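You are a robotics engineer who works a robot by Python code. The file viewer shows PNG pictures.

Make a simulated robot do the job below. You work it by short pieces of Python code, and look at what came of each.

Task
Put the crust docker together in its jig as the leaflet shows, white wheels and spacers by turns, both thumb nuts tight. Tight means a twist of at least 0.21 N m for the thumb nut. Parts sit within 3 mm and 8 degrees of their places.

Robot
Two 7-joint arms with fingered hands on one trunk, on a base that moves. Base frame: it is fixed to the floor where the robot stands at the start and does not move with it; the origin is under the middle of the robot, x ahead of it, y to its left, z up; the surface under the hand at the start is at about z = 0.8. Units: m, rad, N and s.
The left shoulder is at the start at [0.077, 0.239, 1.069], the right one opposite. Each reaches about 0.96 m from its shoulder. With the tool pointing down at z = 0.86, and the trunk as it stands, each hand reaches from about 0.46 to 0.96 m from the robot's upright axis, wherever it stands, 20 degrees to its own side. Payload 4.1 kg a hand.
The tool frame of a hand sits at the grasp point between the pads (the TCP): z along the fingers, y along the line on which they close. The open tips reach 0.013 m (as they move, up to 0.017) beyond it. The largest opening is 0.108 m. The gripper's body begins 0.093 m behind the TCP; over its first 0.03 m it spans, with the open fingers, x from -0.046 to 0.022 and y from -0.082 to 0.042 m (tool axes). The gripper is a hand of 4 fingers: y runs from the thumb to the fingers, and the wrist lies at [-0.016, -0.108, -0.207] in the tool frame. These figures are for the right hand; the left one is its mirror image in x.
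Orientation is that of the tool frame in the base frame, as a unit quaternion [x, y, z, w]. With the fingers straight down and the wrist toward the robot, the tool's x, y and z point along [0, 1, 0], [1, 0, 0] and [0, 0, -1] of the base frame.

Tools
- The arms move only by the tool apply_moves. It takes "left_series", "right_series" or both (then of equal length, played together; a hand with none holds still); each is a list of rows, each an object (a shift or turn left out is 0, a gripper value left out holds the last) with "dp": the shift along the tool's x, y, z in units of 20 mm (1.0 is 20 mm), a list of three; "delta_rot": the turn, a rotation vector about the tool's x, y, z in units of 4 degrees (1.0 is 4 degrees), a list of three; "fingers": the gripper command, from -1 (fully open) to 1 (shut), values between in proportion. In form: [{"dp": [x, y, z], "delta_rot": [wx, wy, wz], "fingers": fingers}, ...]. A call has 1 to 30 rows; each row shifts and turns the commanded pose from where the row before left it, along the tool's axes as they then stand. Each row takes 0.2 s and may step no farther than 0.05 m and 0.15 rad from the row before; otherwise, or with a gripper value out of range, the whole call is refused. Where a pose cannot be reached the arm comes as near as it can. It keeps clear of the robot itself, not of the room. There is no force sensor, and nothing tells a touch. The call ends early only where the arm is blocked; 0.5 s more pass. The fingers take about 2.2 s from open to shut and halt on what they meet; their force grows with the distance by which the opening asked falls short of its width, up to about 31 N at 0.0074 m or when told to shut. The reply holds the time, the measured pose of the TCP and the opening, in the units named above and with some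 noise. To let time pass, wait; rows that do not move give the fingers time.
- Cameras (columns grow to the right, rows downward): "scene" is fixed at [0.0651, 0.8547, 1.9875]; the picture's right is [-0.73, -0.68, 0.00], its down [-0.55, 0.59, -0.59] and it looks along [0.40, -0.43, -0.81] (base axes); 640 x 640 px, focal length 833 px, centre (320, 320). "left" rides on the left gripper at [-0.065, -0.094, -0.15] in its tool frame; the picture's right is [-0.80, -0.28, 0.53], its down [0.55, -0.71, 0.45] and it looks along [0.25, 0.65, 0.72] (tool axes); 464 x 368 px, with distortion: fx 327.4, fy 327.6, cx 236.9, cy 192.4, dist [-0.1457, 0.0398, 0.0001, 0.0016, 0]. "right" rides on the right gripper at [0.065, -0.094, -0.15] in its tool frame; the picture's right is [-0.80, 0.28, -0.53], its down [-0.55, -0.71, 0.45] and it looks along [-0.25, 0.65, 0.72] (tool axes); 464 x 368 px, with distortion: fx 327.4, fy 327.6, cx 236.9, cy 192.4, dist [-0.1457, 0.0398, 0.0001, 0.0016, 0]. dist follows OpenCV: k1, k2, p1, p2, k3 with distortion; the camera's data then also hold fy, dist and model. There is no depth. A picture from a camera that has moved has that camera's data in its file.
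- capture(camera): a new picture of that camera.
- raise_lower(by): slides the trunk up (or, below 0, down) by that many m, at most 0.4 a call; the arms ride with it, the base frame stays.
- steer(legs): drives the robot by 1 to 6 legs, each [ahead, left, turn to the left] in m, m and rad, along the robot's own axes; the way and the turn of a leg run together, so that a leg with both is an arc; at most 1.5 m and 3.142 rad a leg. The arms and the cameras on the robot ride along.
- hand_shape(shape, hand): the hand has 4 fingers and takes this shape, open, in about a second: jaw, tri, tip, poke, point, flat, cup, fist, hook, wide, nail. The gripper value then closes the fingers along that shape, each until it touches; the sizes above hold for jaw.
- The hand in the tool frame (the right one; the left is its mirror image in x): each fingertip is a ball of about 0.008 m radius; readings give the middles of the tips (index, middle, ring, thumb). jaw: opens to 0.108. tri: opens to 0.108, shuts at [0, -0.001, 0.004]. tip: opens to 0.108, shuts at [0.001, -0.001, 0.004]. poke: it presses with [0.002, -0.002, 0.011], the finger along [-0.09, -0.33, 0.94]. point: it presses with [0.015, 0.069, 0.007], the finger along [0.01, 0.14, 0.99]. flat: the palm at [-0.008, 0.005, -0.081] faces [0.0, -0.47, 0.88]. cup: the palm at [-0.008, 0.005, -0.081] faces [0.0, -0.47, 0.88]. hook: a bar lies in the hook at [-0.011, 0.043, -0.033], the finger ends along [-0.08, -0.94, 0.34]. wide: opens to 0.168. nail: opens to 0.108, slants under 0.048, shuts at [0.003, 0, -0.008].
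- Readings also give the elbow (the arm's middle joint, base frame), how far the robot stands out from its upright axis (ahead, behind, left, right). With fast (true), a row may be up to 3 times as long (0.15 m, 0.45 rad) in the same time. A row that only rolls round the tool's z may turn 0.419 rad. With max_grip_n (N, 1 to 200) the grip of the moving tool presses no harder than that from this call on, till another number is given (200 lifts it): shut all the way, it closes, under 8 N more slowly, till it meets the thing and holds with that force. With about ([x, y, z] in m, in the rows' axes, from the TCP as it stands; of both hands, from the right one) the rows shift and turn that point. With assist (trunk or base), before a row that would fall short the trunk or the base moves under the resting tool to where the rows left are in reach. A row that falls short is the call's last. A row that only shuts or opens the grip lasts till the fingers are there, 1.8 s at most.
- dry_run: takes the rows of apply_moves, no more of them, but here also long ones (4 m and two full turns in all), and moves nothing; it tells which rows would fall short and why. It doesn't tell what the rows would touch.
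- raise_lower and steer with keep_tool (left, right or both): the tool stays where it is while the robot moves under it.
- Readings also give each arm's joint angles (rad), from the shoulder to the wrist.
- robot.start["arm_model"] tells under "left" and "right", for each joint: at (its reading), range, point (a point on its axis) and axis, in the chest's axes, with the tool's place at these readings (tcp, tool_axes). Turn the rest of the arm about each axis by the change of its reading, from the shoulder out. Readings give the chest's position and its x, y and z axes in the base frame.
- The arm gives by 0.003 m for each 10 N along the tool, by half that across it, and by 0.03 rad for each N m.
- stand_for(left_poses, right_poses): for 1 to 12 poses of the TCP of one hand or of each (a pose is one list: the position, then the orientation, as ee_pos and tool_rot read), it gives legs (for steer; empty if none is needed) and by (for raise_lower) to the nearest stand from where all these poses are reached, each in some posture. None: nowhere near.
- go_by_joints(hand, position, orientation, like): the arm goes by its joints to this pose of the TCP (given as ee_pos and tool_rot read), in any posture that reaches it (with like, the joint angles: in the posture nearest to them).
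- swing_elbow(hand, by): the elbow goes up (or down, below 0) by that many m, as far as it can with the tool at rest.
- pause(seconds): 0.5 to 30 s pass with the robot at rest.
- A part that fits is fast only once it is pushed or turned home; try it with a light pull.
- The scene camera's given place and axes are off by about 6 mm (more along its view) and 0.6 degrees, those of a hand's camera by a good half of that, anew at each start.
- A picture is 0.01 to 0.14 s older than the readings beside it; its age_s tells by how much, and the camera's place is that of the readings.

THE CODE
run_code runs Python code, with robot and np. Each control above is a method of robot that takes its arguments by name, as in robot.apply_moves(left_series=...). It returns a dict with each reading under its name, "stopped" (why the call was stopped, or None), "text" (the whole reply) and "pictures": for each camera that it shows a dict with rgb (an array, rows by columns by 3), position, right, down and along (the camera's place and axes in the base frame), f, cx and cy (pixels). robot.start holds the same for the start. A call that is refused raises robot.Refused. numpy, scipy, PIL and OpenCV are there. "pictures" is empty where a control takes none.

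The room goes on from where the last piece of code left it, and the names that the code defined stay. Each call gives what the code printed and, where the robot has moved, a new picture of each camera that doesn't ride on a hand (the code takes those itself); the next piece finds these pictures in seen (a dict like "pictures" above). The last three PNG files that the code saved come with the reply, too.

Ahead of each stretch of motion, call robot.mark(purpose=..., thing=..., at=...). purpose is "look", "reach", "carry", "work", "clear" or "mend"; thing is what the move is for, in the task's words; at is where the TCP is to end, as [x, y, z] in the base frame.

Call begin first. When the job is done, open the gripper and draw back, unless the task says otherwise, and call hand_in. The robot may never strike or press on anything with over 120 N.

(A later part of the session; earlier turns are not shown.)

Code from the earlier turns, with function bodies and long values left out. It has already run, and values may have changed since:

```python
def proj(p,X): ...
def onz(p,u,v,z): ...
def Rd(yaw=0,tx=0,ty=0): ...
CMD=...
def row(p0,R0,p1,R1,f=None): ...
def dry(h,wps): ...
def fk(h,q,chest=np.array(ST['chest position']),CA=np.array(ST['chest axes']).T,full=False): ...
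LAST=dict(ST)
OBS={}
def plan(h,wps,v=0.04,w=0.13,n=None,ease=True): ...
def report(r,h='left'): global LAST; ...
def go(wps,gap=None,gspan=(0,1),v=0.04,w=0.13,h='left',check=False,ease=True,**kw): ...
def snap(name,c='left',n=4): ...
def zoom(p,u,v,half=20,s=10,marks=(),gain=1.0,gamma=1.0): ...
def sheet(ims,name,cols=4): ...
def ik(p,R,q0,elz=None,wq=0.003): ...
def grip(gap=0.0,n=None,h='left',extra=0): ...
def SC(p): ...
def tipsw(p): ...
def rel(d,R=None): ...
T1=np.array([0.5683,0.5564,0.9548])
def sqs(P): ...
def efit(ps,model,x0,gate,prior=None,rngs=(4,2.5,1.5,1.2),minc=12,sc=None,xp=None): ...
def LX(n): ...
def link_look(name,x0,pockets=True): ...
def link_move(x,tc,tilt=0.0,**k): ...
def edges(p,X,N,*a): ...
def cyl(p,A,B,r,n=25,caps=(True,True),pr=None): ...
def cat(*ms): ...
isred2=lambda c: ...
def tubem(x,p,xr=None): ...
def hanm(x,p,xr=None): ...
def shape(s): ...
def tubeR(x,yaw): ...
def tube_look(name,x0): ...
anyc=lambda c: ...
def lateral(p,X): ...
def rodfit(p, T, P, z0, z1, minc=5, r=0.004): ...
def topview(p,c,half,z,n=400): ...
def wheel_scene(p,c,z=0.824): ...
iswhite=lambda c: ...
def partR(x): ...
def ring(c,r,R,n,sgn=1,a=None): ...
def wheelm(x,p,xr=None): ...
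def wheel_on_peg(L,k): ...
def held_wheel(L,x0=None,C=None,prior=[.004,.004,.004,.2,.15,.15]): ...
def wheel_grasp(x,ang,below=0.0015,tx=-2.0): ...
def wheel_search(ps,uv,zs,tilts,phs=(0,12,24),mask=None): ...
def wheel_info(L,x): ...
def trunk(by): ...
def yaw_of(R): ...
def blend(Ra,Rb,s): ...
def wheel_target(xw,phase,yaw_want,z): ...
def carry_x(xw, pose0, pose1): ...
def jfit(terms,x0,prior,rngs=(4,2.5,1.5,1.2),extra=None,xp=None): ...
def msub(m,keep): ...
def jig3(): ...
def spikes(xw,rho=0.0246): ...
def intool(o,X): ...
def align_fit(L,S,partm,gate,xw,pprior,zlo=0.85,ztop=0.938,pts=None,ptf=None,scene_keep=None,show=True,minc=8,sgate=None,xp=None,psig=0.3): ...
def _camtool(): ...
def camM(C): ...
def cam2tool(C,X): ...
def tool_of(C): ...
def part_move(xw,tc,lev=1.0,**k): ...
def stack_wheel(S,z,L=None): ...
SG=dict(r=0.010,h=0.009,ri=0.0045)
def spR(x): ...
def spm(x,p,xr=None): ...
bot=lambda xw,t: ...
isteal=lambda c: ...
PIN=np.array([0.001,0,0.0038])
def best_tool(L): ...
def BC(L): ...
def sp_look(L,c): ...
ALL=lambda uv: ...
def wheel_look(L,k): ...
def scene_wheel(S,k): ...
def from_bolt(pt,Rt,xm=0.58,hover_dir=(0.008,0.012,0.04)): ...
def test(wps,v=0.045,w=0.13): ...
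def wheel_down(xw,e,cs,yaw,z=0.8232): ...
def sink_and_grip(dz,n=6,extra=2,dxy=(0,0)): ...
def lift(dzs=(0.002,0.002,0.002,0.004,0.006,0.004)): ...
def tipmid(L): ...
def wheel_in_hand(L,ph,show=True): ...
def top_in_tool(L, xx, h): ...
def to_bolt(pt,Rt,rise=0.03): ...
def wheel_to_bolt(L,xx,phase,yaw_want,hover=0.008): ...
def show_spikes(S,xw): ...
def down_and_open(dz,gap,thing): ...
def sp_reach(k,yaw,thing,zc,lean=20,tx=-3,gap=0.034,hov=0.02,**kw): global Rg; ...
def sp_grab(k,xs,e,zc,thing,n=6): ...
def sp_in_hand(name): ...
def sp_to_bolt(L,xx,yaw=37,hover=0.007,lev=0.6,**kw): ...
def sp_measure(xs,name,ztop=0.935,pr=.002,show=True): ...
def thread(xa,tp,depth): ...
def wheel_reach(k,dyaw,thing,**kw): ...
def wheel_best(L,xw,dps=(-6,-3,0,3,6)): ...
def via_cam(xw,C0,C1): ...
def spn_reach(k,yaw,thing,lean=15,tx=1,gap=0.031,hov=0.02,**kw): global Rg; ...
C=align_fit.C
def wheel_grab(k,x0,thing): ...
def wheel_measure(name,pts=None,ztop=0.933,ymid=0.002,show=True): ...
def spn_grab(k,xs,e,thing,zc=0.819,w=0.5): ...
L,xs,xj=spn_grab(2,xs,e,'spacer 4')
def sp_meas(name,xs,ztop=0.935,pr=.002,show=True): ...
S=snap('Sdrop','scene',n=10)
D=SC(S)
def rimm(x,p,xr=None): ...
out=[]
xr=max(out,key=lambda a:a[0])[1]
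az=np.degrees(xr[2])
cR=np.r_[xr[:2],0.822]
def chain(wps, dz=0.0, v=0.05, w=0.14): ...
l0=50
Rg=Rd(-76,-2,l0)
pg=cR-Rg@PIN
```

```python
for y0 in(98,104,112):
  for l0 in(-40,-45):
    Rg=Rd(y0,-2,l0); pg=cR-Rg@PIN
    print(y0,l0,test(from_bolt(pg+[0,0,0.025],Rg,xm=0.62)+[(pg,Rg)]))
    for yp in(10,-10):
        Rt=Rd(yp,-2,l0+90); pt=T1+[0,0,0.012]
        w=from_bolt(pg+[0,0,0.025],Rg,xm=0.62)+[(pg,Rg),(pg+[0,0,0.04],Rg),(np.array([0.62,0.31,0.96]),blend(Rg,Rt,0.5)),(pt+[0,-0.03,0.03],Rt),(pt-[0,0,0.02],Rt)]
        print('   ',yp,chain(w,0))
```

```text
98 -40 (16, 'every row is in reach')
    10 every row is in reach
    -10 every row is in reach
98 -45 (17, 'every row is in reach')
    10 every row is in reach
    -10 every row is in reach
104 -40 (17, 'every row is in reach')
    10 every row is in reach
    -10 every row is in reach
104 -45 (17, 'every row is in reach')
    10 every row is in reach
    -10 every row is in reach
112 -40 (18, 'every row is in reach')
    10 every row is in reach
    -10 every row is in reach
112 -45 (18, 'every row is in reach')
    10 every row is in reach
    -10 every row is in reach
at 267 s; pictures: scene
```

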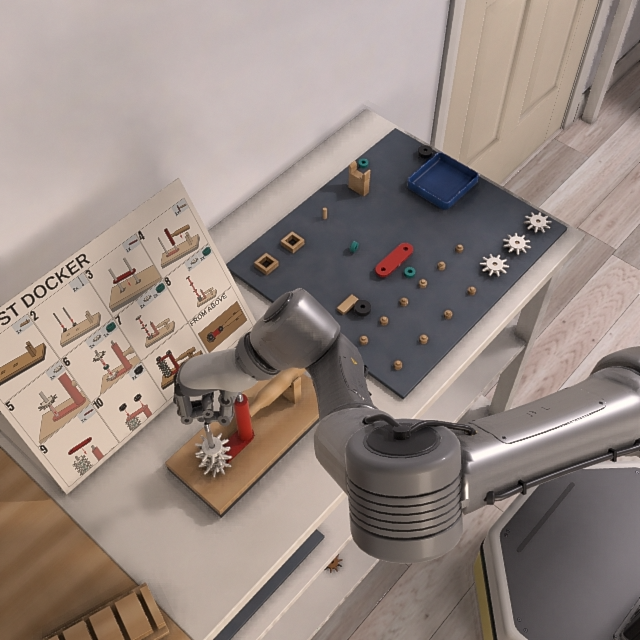

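```python
robot.mark(purpose='mend',thing='spacer 4',at=[0.705,0.081,0.825])
shape('tip')
Rg=Rd(104,-2,-42); cR=np.array([0.7045,0.081,0.822]); pg=cR-Rg@PIN
go(from_bolt(pg+[0,0,0.025],Rg,xm=0.62),gap=0.036,gspan=(0.25,0.85),v=0.045,w=0.13,check=True,max_grip_n=30)
L=snap('Lrim'); S=snap('Srim','scene'); C=BC(L); D=SC(OBS['Sdrop']); print(LAST['left_joint angles'],LAST['left_fingertips'])
out=[]
for az in(180,195,210):
    xr=efit([C],rimm,[0.7045,0.081,np.radians(az),0.822],isteal,prior=[.004,.004,.3,1e-5],rngs=(6,4,2.5,1.5,1.2),minc=6); print(xr[:2],np.degrees(xr[2]),efit.rms,efit.n); out.append((sum(efit.n)/(efit.rms+.1),xr))
xr=max(out,key=lambda a:a[0])[1]
sheet([zoom(L,*proj(C,cR),45,9,gamma=.8,marks=[proj(C,rimm(xr,C)[0])]+list(proj(C,np.array(tipsw(L))[[0,3]]))),zoom(OBS['Sdrop'],354,247,12,30,gamma=.7,marks=[proj(D,rimm(xr,D)[0])])],'a.png')
```

```text
t 267.9 left pos [0.5684 0.5571 0.9589] err mm [-1.3 -0.5 -0.6] rot err deg [-0.22 -0.13 -0.04] gap 0.1042 stopped None
Traceback (most recent call last):
  File "code150", line 4, in <module>
    go(from_bolt(pg+[0,0,0.025],Rg,xm=0.62),gap=0.036,gspan=(0.25,0.85),v=0.045,w=0.13,check=True,max_grip_n=30)
    ~~^^^^^^^^^^^^^^^^^^^^^^^^^^^^^^^^^^^^^^^^^^^^^^^^^^^^^^^^^^^^^^^^^^^^^^^^^^^^^^^^^^^^^^^^^^^^^^^^^^^^^^^^^^
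  File "code8", line 40, in go
    assert 'every row is in reach' in d['text'],d['text']
           ^^^^^^^^^^^^^^^^^^^^^^^^^^^^^^^^^^^^
AssertionError: left hand would fall short: row 11, 12, 13, 14, 15, 16, 17 (row 11: joint 6, 7 at its end (1 is at the shoulder); short by 0.025 m and 0.07 rad; another posture of the arm reaches the last pose; with assist the robot looks for a place from which the rows are in reach)
left fingertips at the last pose, as now bent (base frame): [[0.691, 0.136, 0.849], [0.666, 0.064, 0.882], [0.647, 0.057, 0.877], [0.716, 0.025, 0.842]]
at 268 s; pictures: scene
```

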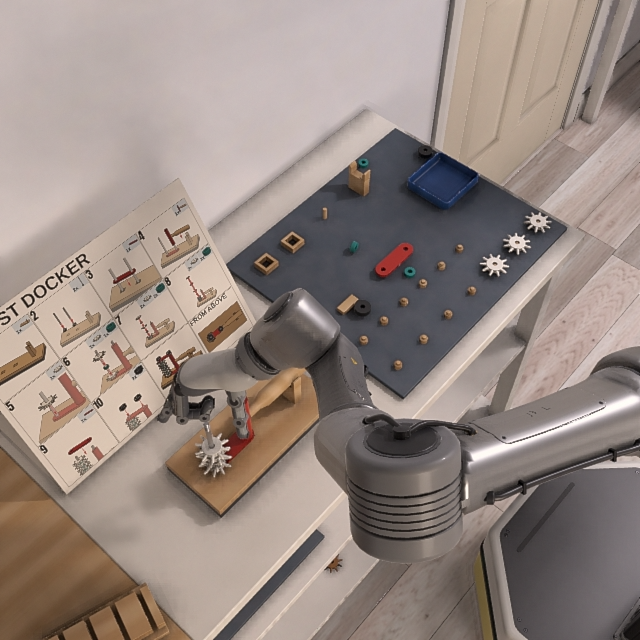

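```python
RNG=np.array(robot.start['arm_model']['left']['range'])
def track(wps,dzt=0.12,v=0.05,w=0.14,q=None):
    q=np.array(LAST['left_joint angles']) if q is None else q; out=[]
    for p,R in plan('left',wps,v,w):
        r=ik(p-[0,0,dzt],R,q); q=np.array(r[0] if isinstance(r,tuple) else r); out.append(q)
    return np.array(out)
np.set_printoptions(precision=4,suppress=True,linewidth=150)
for y0,l0 in((104,-42),(-76,50)):
    Rg=Rd(y0,-2,l0); pg=cR-Rg@PIN
    Q=track(from_bolt(pg+[0,0,0.025],Rg,xm=0.62)+[(pg,Rg)]); print(y0,l0); print(Q[::3].round(2)); print(Q[-1].round(2))
print(RNG.T.round(2))
```

```text
104 -42
[[ 1.63  1.63 -2.06  2.11  0.73 -1.25  1.67]
 [ 1.63  1.49 -1.99  2.13  0.77 -1.41  2.1 ]
 [ 1.59  1.26 -1.9   2.15  0.82 -1.63  2.63]
 [ 1.27  0.93 -1.52  2.04  0.75 -2.01  3.  ]
 [ 1.15  0.61 -1.34  1.79  0.59 -2.01  3.  ]
 [ 0.77 -0.08 -0.72  1.13 -0.47 -2.01  2.71]]
[ 0.75 -0.08 -0.73  1.09 -0.47 -1.97  2.74]
-76 50
[[ 1.63  1.63 -2.06  2.11  0.73 -1.25  1.67]
 [ 1.63  1.62 -2.07  2.16  0.51 -1.16  1.54]
 [ 1.61  1.55 -2.08  2.19  0.3  -1.07  1.44]
 [ 1.56  1.47 -2.09  2.19  0.06 -0.96  1.37]
 [ 1.51  1.33 -2.09  2.14 -0.15 -0.86  1.3 ]
 [ 1.51  1.1  -2.08  2.01 -0.23 -0.76  1.21]
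 [ 1.48  0.85 -2.05  1.78 -0.32 -0.6   1.15]]
[ 1.35  0.79 -2.02  1.68 -0.43 -0.59  1.17]
[[-1.15 -0.4  -2.57  0.03 -2.86 -2.01 -3.  ]
 [ 2.97  2.57  2.57  2.51  2.86  2.01  3.  ]]
at 268 s; pictures: none, as the robot has not moved
```

```python
Rg=Rd(-76,-2,50); pg=cR-Rg@PIN
for yp in(-45,-35,-20,90,130):
    Rt=Rd(yp,-2,-40); pt=T1+[0,0,0.012]
    w=from_bolt(pg+[0,0,0.025],Rg,xm=0.6)+[(pg,Rg),(pg+[0,0,0.04],Rg),(np.array([0.62,0.31,0.96]),blend(Rg,Rt,0.5)),(pt+[0,-0.03,0.03],Rt),(pt-[0,0,0.02],Rt)]
    Q=track(w); P_,R_,pts=fk('left',Q[-1],full=True); print(yp,Q[-1].round(2),'min margin',np.minimum(Q-RNG[:,0],RNG[:,1]-Q).min(0).round(2),'elbow',(pts[3]+[0,0,.12]).round(2),'wrist',(pts[5]+[0,0,.12]).round(2),proj(D,np.array([pts[3],pts[5],pts[6]])+[0,0,.12]).round().tolist())
```

```text
-45 [ 1.25  1.17 -2.52  0.53  0.47  1.75  1.69] min margin [1.2  0.91 0.05 0.26 2.13 0.26 1.26] elbow [0.33 0.54 1.18] wrist [0.59 0.74 1.09] [[344.0, 440.0], [68.0, 457.0], [101.0, 443.0]]
-35 [ 1.33  1.3  -2.46  0.81  0.42  1.5   1.75] min margin [1.24 0.91 0.09 0.26 2.13 0.51 1.17] elbow [0.3  0.56 1.22] wrist [0.56 0.74 1.09] [[352.0, 451.0], [85.0, 474.0], [112.0, 456.0]]
-20 [ 1.37  1.48 -2.35  1.1   0.38  1.16  1.86] min margin [1.33 0.91 0.2  0.26 2.13 0.75 1.03] elbow [0.25 0.58 1.26] wrist [0.51 0.73 1.09] [[376.0, 487.0], [116.0, 494.0], [134.0, 472.0]]
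90 [ 0.64  1.64 -1.19  2.2   0.36 -1.36  3.  ] min margin [1.33 0.88 0.46 0.15 2.13 0.41 0.  ] elbow [0.16 0.61 1.22] wrist [0.43 0.44 1.09] [[424.0, 587.0], [337.0, 379.0], [303.0, 397.0]]
130 [ 1.93  1.09 -2.57  1.66 -1.81  1.31  0.27] min margin [0.87 0.91 0.   0.26 1.05 0.63 1.33] elbow [0.36 0.46 1.37] wrist [0.53 0.38 1.09] [[376.0, 278.0], [310.0, 303.0], [289.0, 337.0]]
at 268 s; pictures: none, as the robot has not moved
```

```python
Rg=Rd(14,-1,20); ax=np.array([np.cos(np.radians(14)),np.sin(np.radians(14)),0])
pg=cR+ax*0.0135-Rg@PIN; pg[2]=0.846-(Rg@PIN)[2]
go(from_bolt(pg,Rg,xm=0.59),gap=0.05,gspan=(0.25,0.85),v=0.045,w=0.13,check=True,max_grip_n=30)
L=snap('Lrim'); C=BC(L); D=SC(OBS['Sdrop']); print(LAST['left_joint angles'],LAST['left_fingertips'])
out=[]
for az in(180,195,210):
    xr=efit([C,D],rimm,[0.7045,0.081,np.radians(az),0.822],isteal,prior=[.004,.004,.3,.002],rngs=(6,4,2.5,1.5,1.2),minc=6); print(xr[[0,1,3]],np.degrees(xr[2]),efit.rms,efit.n); out.append((sum(efit.n)/(efit.rms+.1),xr))
xr=max(out,key=lambda a:a[0])[1]
sheet([zoom(L,*proj(C,cR),45,9,gamma=.8,marks=[proj(C,rimm(xr,C)[0])]+list(proj(C,np.array(tipsw(L))[[0,3]]))),zoom(OBS['Sdrop'],354,247,12,30,gamma=.7,marks=[proj(D,rimm(xr,D)[0])])],'a.png')
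```

```text
t 272.0 left pos [0.7199 0.0819 0.8489] err mm [ 1.8 -0.2 -0.3] rot err deg [ 0.32 -0.07  0.18] gap 0.0507 stopped None
[1.571, 0.469, -1.902, 1.543, 0.974, -1.363, 1.754] [[0.0, 0.0334, 0.0035], [0.0094, -0.0026, -0.0506], [0.0272, -0.0082, -0.0604], [0.0021, -0.0331, 0.003]]
[0.7049 0.0802 0.8205] 193.9870105352456 0.33 [58, 66]
[0.7049 0.0802 0.8206] 194.67933801531447 0.34 [59, 66]
[0.7049 0.0802 0.8206] 194.7642661533438 0.34 [59, 66]
at 272 s; pictures: scene, a.png
```

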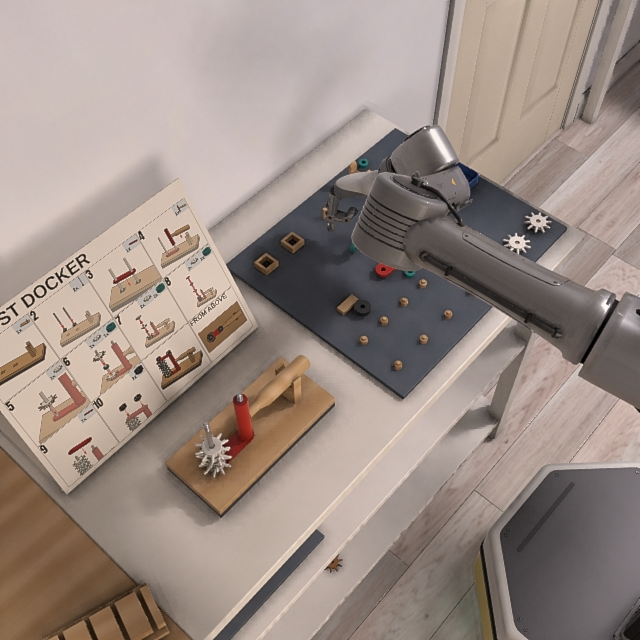

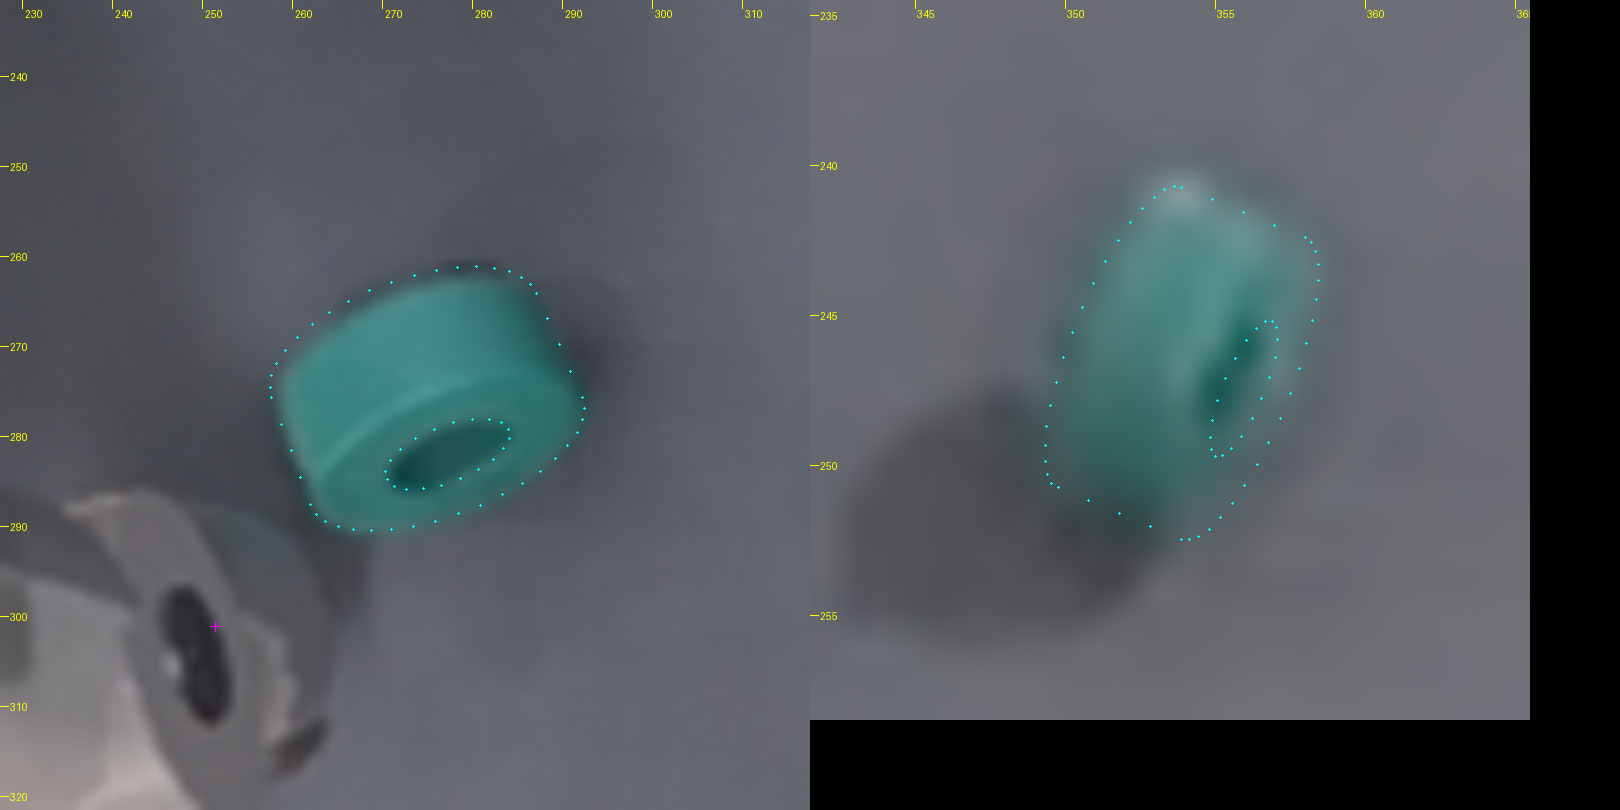

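```python
e=L['cmd'][0]-best_tool(L)[0]; cR=np.r_[xr[:2],0.8275]; th=np.array(LAST['left_fingertips'][3])
pA=cR-ax*0.0175-Rg@th+e; pB=cR-ax*0.003-Rg@th+e
robot.mark(purpose='mend',thing='spacer 4',at=list(pB))
go([(pA+[0,0,0.003],Rg),(pA+ax*0.003,Rg),(pB,Rg)],v=0.005)
L=snap('Lrim2'); S=snap('Srim2','scene'); C=BC(L)
sheet([zoom(L,245,265,50,8,gamma=.8),zoom(S,350,240,25,16,gamma=.8)],'a.png')
```

```text
t 274.1 left pos [0.7355 0.0861 0.8306] err mm [2.2 1.6 0.6] rot err deg [0.31 0.08 0.3 ] gap 0.0508 stopped None
at 274 s; pictures: scene, a.png
```

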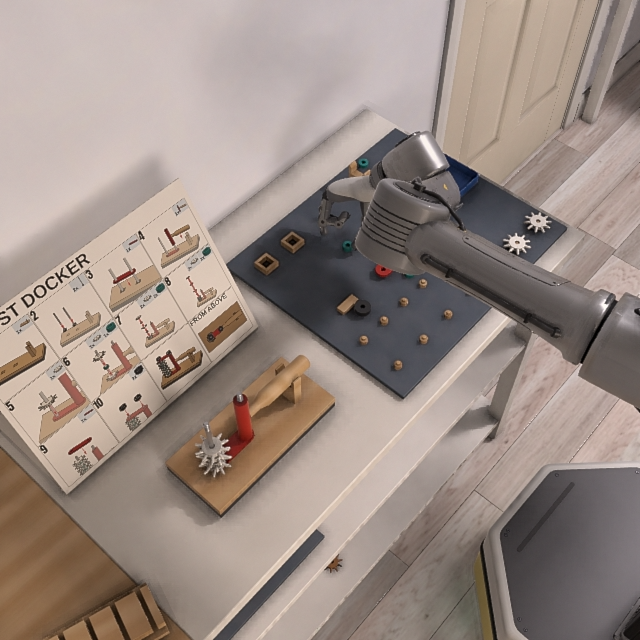

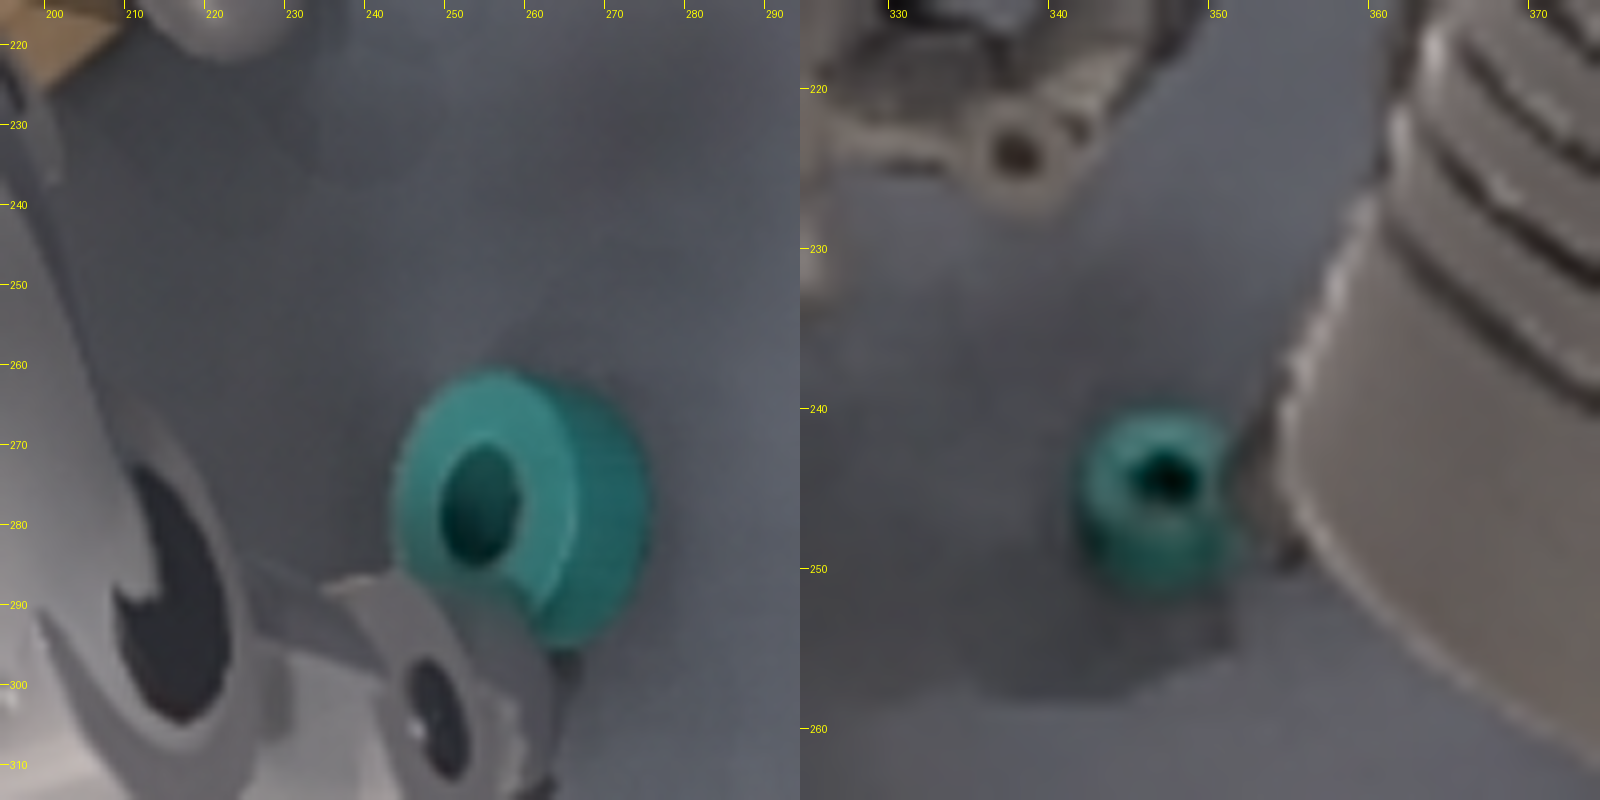

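```python
D=SC(S); edges.inner=True
x0=np.r_[onz(C,254.5,277.5,0.8195),0,0]
xs=efit([C,D],spm,x0,isteal,prior=[.004,.004,.003,1e-4,1e-4],rngs=(3,2,1.2),minc=6); print(xs[:3],efit.rms,efit.n)
e=L['cmd'][0]-best_tool(L)[0]; print(e)
Rg=Rd(14,-2,20); pg=np.r_[xs[:2],0.8178]-Rg@(PIN+[0,-0.0008,0])+np.r_[e[:2],0]
go([(pg+[0,0,0.009],Rg),(pg,Rg)],gap=0.031,gspan=(0.0,0.5),v=0.004)
L0=snap('Lsp2h'); C0=BC(L0); print(LAST['left_fingertips'],np.array(tipsw(L0))[[0,3]])
x0=efit([C0],spm,xs,isteal,prior=[.004,.004,1e-5,1e-4,1e-4],rngs=(4,2,1.2),minc=6); print(x0[:3],cam2tool(C0,x0[:3]))
sheet([zoom(L0,238,255,40,10,gamma=.8,marks=[proj(C0,spm(x0,C0)[0])])],'a.png')
```

```text
[0.7176 0.0846 0.8186] 0.31 [60, 67]
[-0.0013 -0.0008 -0.0005]
t 276.0 left pos [0.7185 0.082  0.8239] err mm [1.  0.2 2.8] rot err deg [0.02 0.18 0.5 ] gap 0.0301 stopped None
[[-0.0006, 0.0235, 0.0052], [0.0096, -0.0039, -0.0513], [0.0272, -0.0082, -0.0604], [0.0009, -0.0229, 0.0024]] [[0.7412 0.0888 0.8195]
 [0.6959 0.0782 0.8213]]
[0.7172 0.0839 0.8186] [ 0.0002 -0.0007  0.005 ]
at 276 s; pictures: scene, a.png
```

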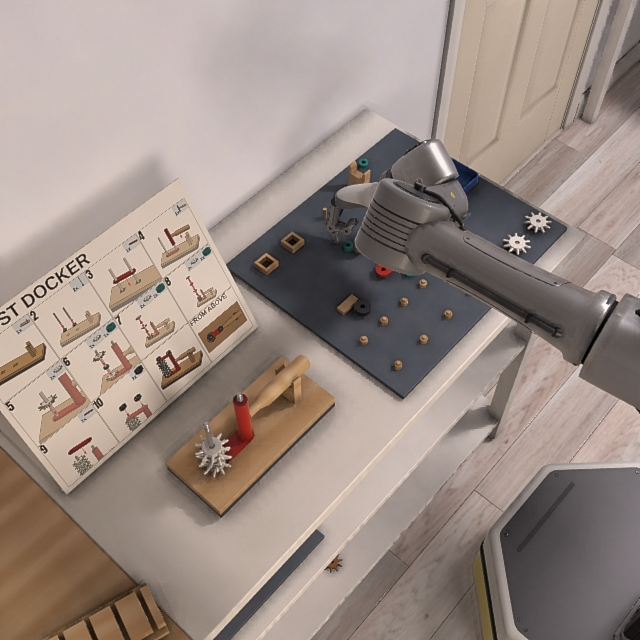

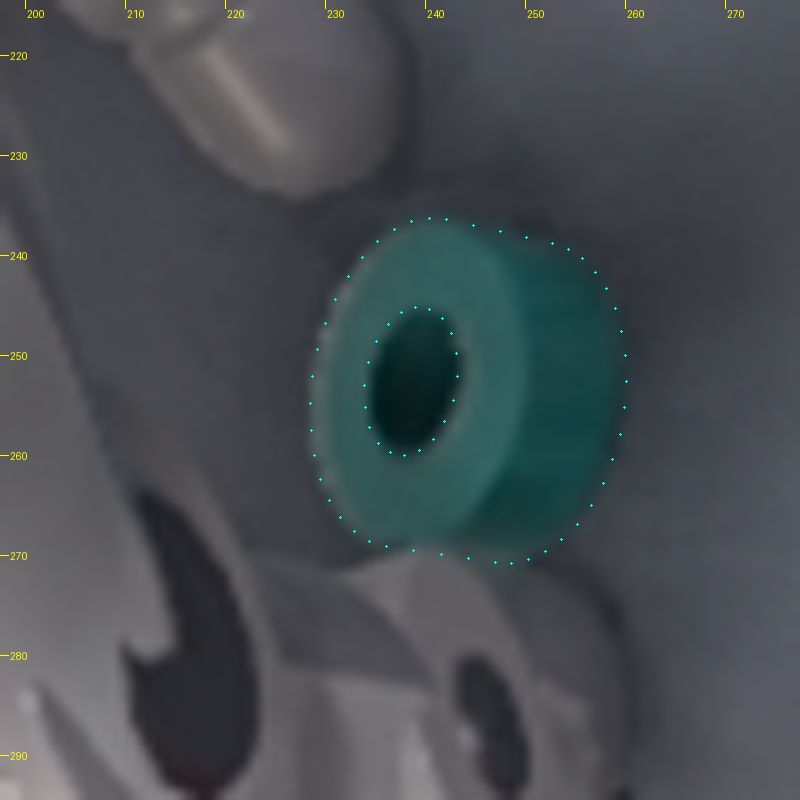

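```python
Rg=Rd(14,-2,0); pg=np.r_[x0[:2],0.8172]-Rg@(PIN+[-0.0006,-0.0004,0])+np.r_[e[:2],0]
p0,R0=CMD['left']
go([(p0+[0,0,0.005],blend(R0,Rg,0.2)),(pg+[0,0,0.005],Rg),(pg,Rg)],v=0.004,w=0.1)
L0=snap('Lsp2i'); C0=BC(L0); print(LAST['left_fingertips'],np.array(tipsw(L0))[[0,3]],best_tool(L0)[0])
x1=efit([C0],spm,x0,isteal,prior=[.004,.004,1e-5,1e-4,1e-4],rngs=(4,2,1.2),minc=6); print(x1[:3],cam2tool(C0,x1[:3]))
sheet([zoom(L0,238,255,40,10,gamma=.8,marks=[proj(C0,spm(x1,C0)[0])]+list(proj(C0,np.array(tipsw(L0))[[0,3]])))],'a.png')
```

```text
t 277.5 left pos [0.7175 0.084  0.8237] err mm [1.3 1.2 2.7] rot err deg [ 0.02 -0.2   0.38] gap 0.0301 stopped None
[[-0.0006, 0.0235, 0.0052], [0.0096, -0.0039, -0.0513], [0.0272, -0.0082, -0.0604], [0.0009, -0.0235, 0.0024]] [[0.7406 0.0893 0.8194]
 [0.6946 0.0791 0.8204]] [0.7175 0.0835 0.8228]
[0.717  0.0835 0.8186] [ 0.0001 -0.0006  0.0042]
at 278 s; pictures: scene, a.png
```

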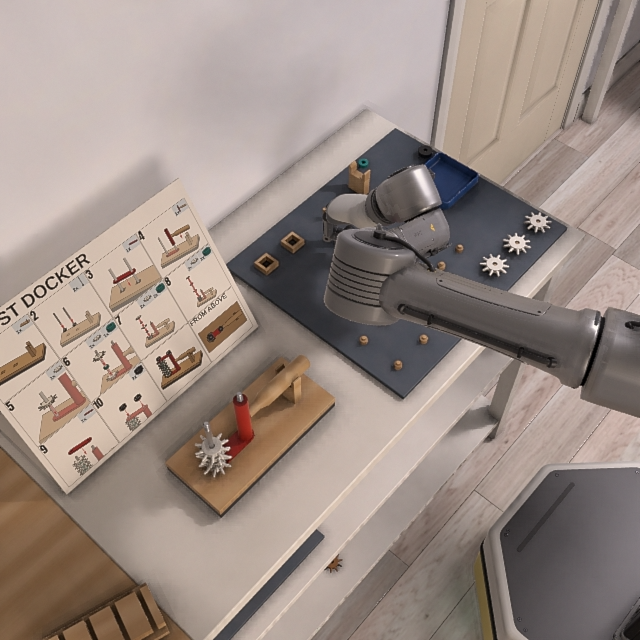

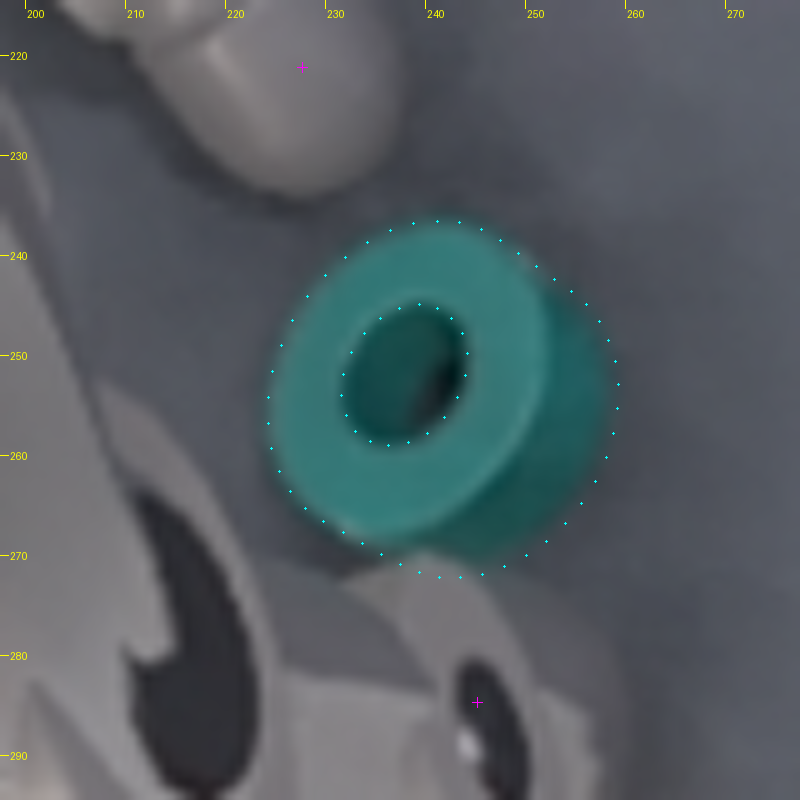

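```python
def hole_px(L,x):
    C=BC(L); edges.inner=True
    xx=efit([C],spm,x,isteal,prior=[.002,.002,.002,.15,.15],rngs=(3,2,1.2),minc=6); print('  top px',proj(C,xx[:3]).round(2),'tilt',np.degrees(xx[3:]).round(1),'by tips',(top_in_tool(L,xx,SG['h'])*1e3).round(1),'tipmid',(tipmid(L)*1e3).round(1),efit.rms,efit.n); return xx
grip(0.004,n=9,extra=1)
La=snap('Lsp2j'); xa_=hole_px(La,x1)
p0,R0=CMD['left']; rows=[]
for dz in(0.002,0.002,0.003): p=p0+[0,0,dz]; rows.append(row(p0,R0,p,R0,None)); p0=p
r=robot.apply_moves(left_series=rows,max_grip_n=4); CMD['left']=[p0,R0]; report(r); print(r['left_fingertips'])
Lb=snap('Lsp2k'); xb_=hole_px(Lb,xa_+[0,0,0.004,0,0])
sheet([zoom(La,238,255,35,11,gamma=.8),zoom(Lb,238,255,35,11,gamma=.8,marks=[proj(BC(Lb),spm(xb_,BC(Lb))[0])])],'a.png')
```

```text
t 279.2 left pos [0.7178 0.0835 0.8238] err mm [1.6 0.7 2.8] rot err deg [-0.05 -0.29  0.38] gap 0.0122 stopped None
  tips [[-0.0008, 0.0105, 0.0036], [0.0095, -0.0042, -0.0579], [0.0267, -0.0076, -0.0659], [0.0002, -0.0173, 0.0028]]
  top px [240.45 256.51] tilt [0.9 0.5] by tips [ 0.2 -3.2  5.6] tipmid [-0.3 -3.4  3.2] 0.08 [36]
t 280.3 left pos [0.7177 0.0834 0.829 ] err mm [1.5 0.6 1. ] rot err deg [ 0.09 -0.11  0.22] gap 0.011 stopped None
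[[-0.0025, 0.008, 0.0039], [0.0084, -0.0029, -0.0614], [0.027, -0.0047, -0.0691], [-0.0003, -0.0149, 0.0016]]
  top px [243.21 253.64] tilt [ 14.7 -10.6] by tips [-3.3 -4.3  2.8] tipmid [-1.4 -3.4  2.8] 0.11 [22]
at 280 s; pictures: scene, a.png
```

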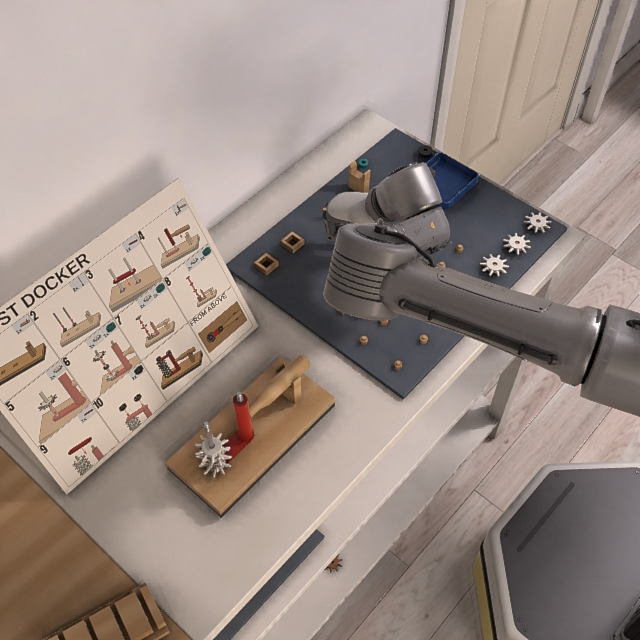

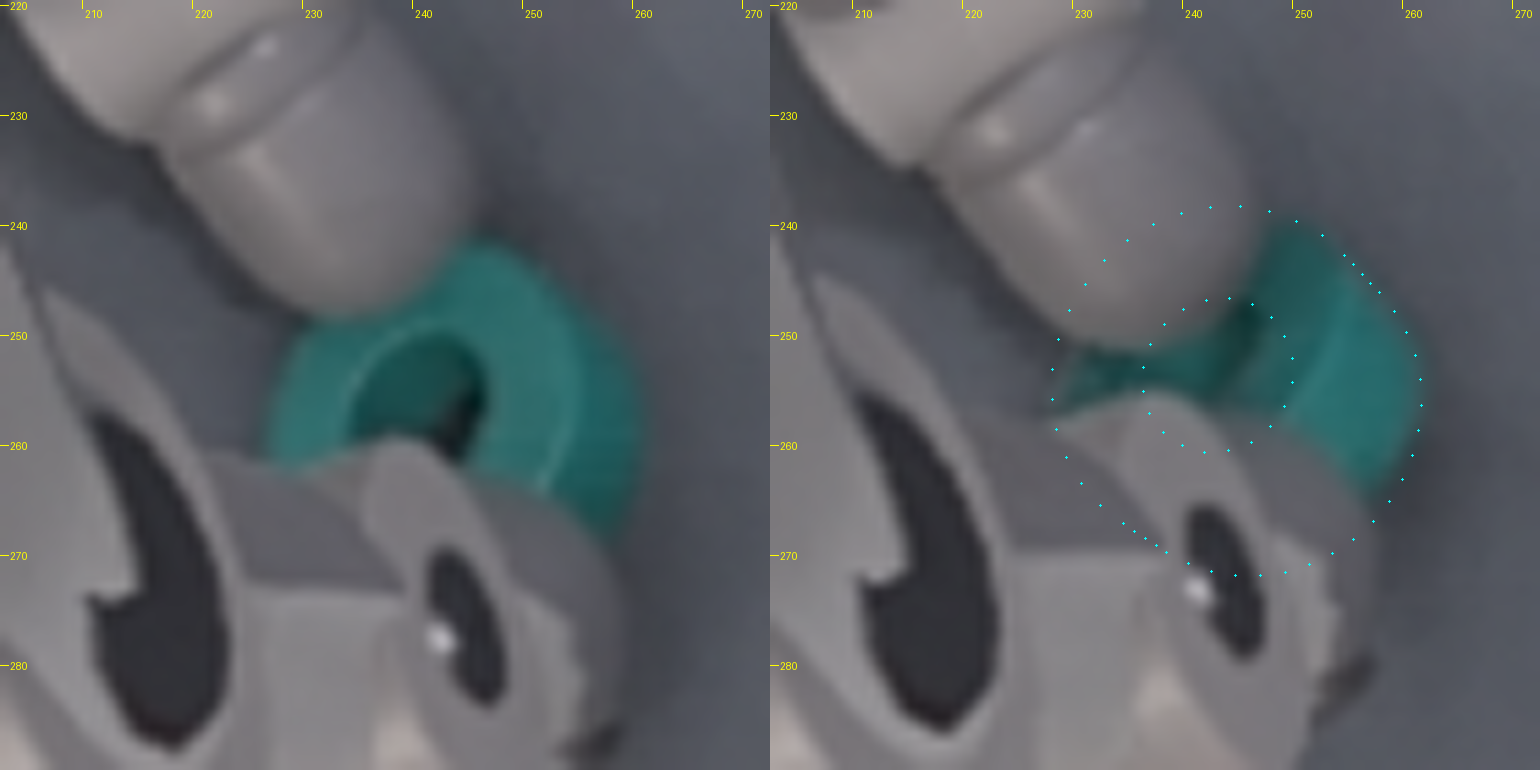

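```python
robot.mark(purpose='mend',thing='spacer 4',at=[0.717,0.084,0.815])
grip(0.032,n=30)
Rg=Rd(14,-2.5,15)
go([rel([0,0,0.012],blend(CMD['left'][1],Rg,1.0))],v=0.008,w=0.1)
shape('nail')
L=snap('Lsp2l'); S=snap('Ssp2l','scene'); C=BC(L); D=SC(S)
sheet([zoom(L,255,265,50,8,gamma=.8),zoom(S,350,240,25,16,gamma=.8)],'a.png')
print(OBS['Lsp2d']['rd']['left_fingertips'])
```

```text
t 282.0 left pos [0.7179 0.0832 0.8291] err mm [1.7 0.4 1.1] rot err deg [ 0.09 -0.11  0.22] gap 0.0312 stopped None
  tips [[0.0002, 0.0239, 0.0054], [0.0105, -0.0036, -0.052], [0.027, -0.0084, -0.06], [0.0017, -0.0248, 0.0027]]
t 283.3 left pos [0.7181 0.0832 0.8405] err mm [1.9 0.4 0.5] rot err deg [0.01 0.03 0.35] gap 0.0312 stopped None
t 284.2 left pos [0.7181 0.0831 0.8402] err mm [1.9 0.3 0.2] rot err deg [-0.    0.01  0.42] gap 0.1011 stopped None
[[-0.004, 0.0051, -0.0076], [0.0095, -0.0028, -0.0617], [0.0269, -0.0051, -0.0688], [-0.0017, -0.0071, -0.0085]]
at 286 s; pictures: scene, a.png
```

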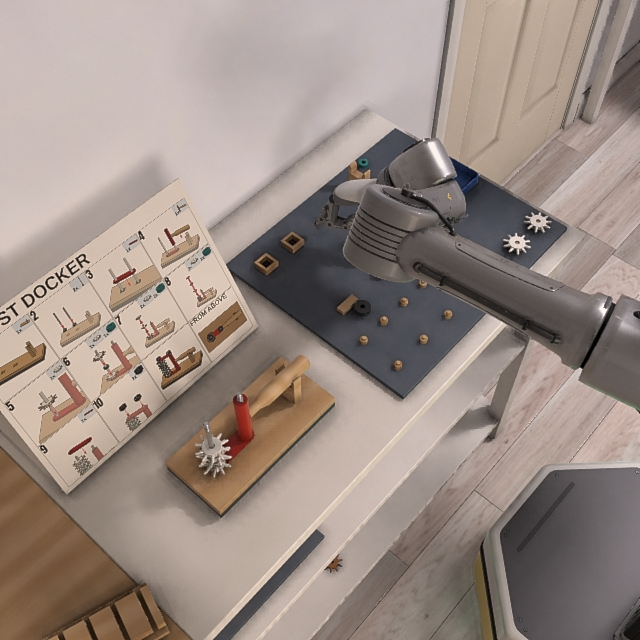

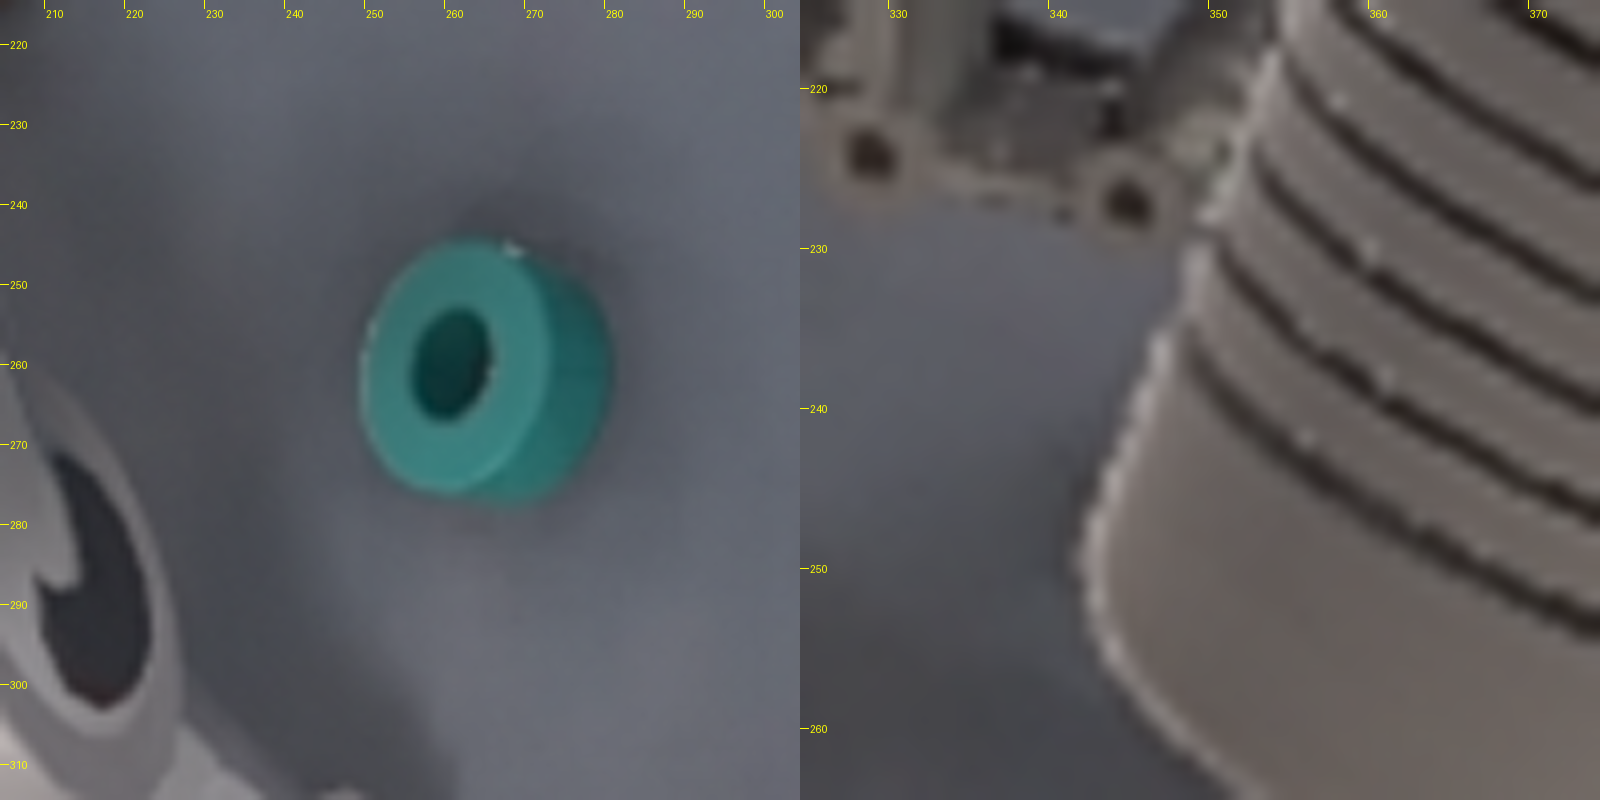

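```python
PINN=np.array([-0.001,-0.0006,-0.0083])
def spn_grab2(k,c,e,thing,zc=0.8232,name=None,slow=False):
    name=name or 'sp%d'%k
    pg=np.r_[c[:2],zc]-Rg@PINN+np.r_[e[:2],0]
    go([(pg+[0,0,0.009],Rg),(pg,Rg)],gap=0.031 if slow else None,gspan=(0,0.6),v=0.004 if slow else 0.008); print(LAST['left_fingertips'])
    L0=snap('L'+name+'g'); x0=hole_px(L0,np.r_[c[:2],0.819,0,0])
    grip(0.0,n=5,extra=2)
    L1=snap('L'+name+'m'); x1=hole_px(L1,x0)
    sheet([zoom(L0,232,248,35,11,gamma=.7),zoom(L1,232,248,35,11,gamma=.7,marks=[proj(BC(L1),spm(x1,BC(L1))[0])])],'a.png')
    return x1
xs,e=sp_look(L,np.r_[onz(C,260.7,260,0.819)])
x1=spn_grab2(2,xs,e,'spacer 4',name='sp2n',slow=True)
```

```text
spacer [0.7146 0.0821 0.819 ] 0.25 [69] cmd-best [-1.4 -0.5 -0.1]
t 290.4 left pos [0.7156 0.0854 0.8166] err mm [2.2 0.5 1.1] rot err deg [-0.    0.01  0.42] gap 0.0317 stopped None
[[-0.0014, 0.0234, -0.0078], [0.0093, -0.0035, -0.0506], [0.027, -0.0084, -0.06], [0.0004, -0.0242, -0.0097]]
  top px [232.94 245.61] tilt [1.7 0.1] by tips [-1.7 -0.2 -4. ] tipmid [-0.5 -0.4 -8.8] 0.2 [68]
t 292.3 left pos [0.7161 0.0845 0.8164] err mm [ 2.7 -0.4  0.9] rot err deg [0.01 0.   0.51] gap 0.0125 stopped None
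  tips [[-0.0028, 0.0143, -0.0083], [0.0087, -0.0035, -0.0591], [0.0269, -0.0066, -0.0676], [-0.0011, -0.014, -0.0094]]
  top px [234.18 244.44] tilt [0.5 1.2] by tips [-2.4  0.4 -3.4] tipmid [-2.   0.1 -8.8] 0.24 [42]
at 292 s; pictures: scene, a.png
```

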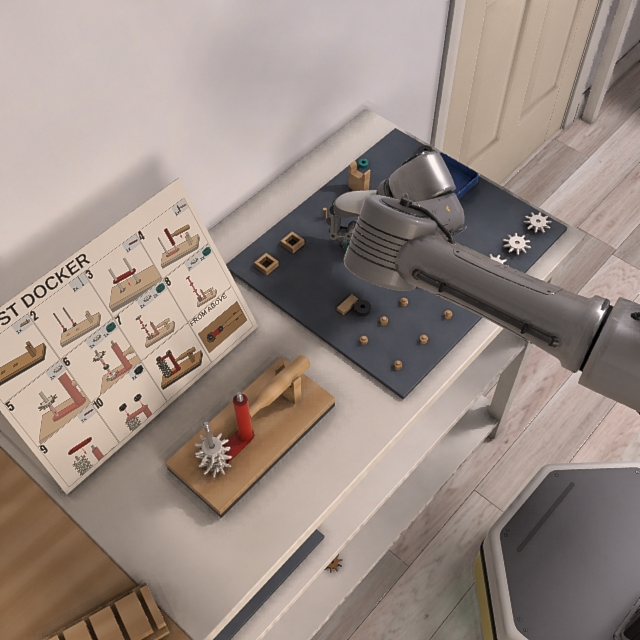

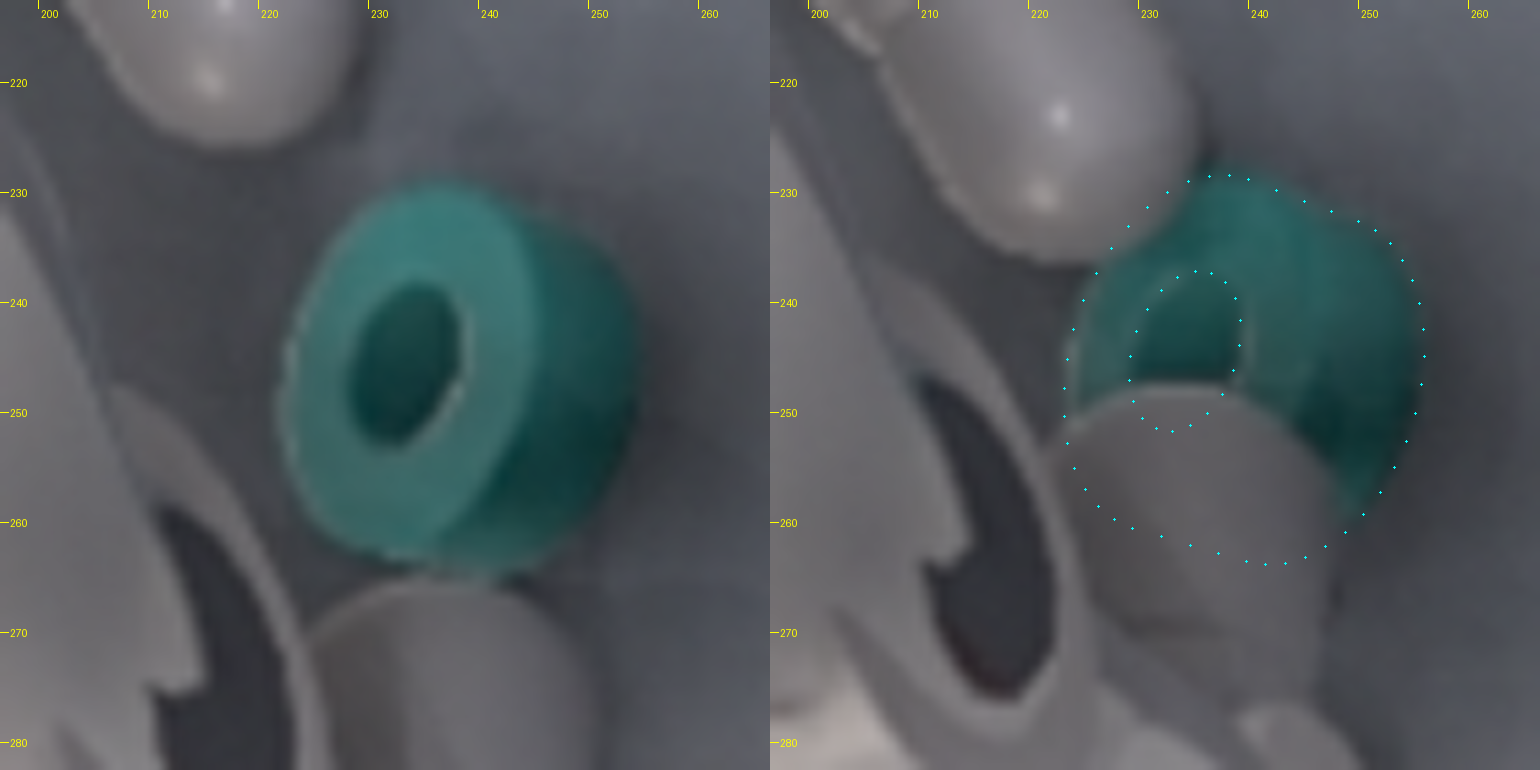

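```python
robot.mark(purpose='carry',thing='spacer 4',at=[0.568,0.556,0.955])
lift((0.003,0.005))
L2=snap('Lsp2o'); x2=hole_px(L2,x1+[0,0,0.008,0,0])
lift((0.006,0.008,0.008,0.004))
L3=snap('Lsp2p'); x3=hole_px(L3,x2+[0,0,0.026,0,0])
sheet([zoom(L2,232,248,35,11,gamma=.7),zoom(L3,232,248,35,11,gamma=.7,marks=[proj(BC(L3),spm(x3,BC(L3))[0])])],'a.png')
```

```text
t 293.1 left pos [0.7164 0.0857 0.8227] err mm [ 3.   0.8 -0.8] rot err deg [-0.    0.01  0.42] gap 0.0121 stopped None
  tips [-0.0032, 0.0141, -0.0071] [-0.0011, -0.014, -0.0094]
  top px [235.35 244.37] tilt [5.  4.5] by tips [-2.8  0.5 -2.8] tipmid [-2.2  0.  -8.2] 0.25 [44]
t 294.4 left pos [0.714  0.0852 0.8495] err mm [0.6 0.3 0. ] rot err deg [ 0.1  -0.04  0.34] gap 0.0121 stopped None
  tips [-0.0032, 0.0141, -0.0071] [-0.0011, -0.014, -0.0094]
  top px [235.39 244.13] tilt [6.2 7.9] by tips [-2.9  0.7 -2.7] tipmid [-2.2  0.  -8.2] 0.25 [43]
at 294 s; pictures: scene, a.png
```

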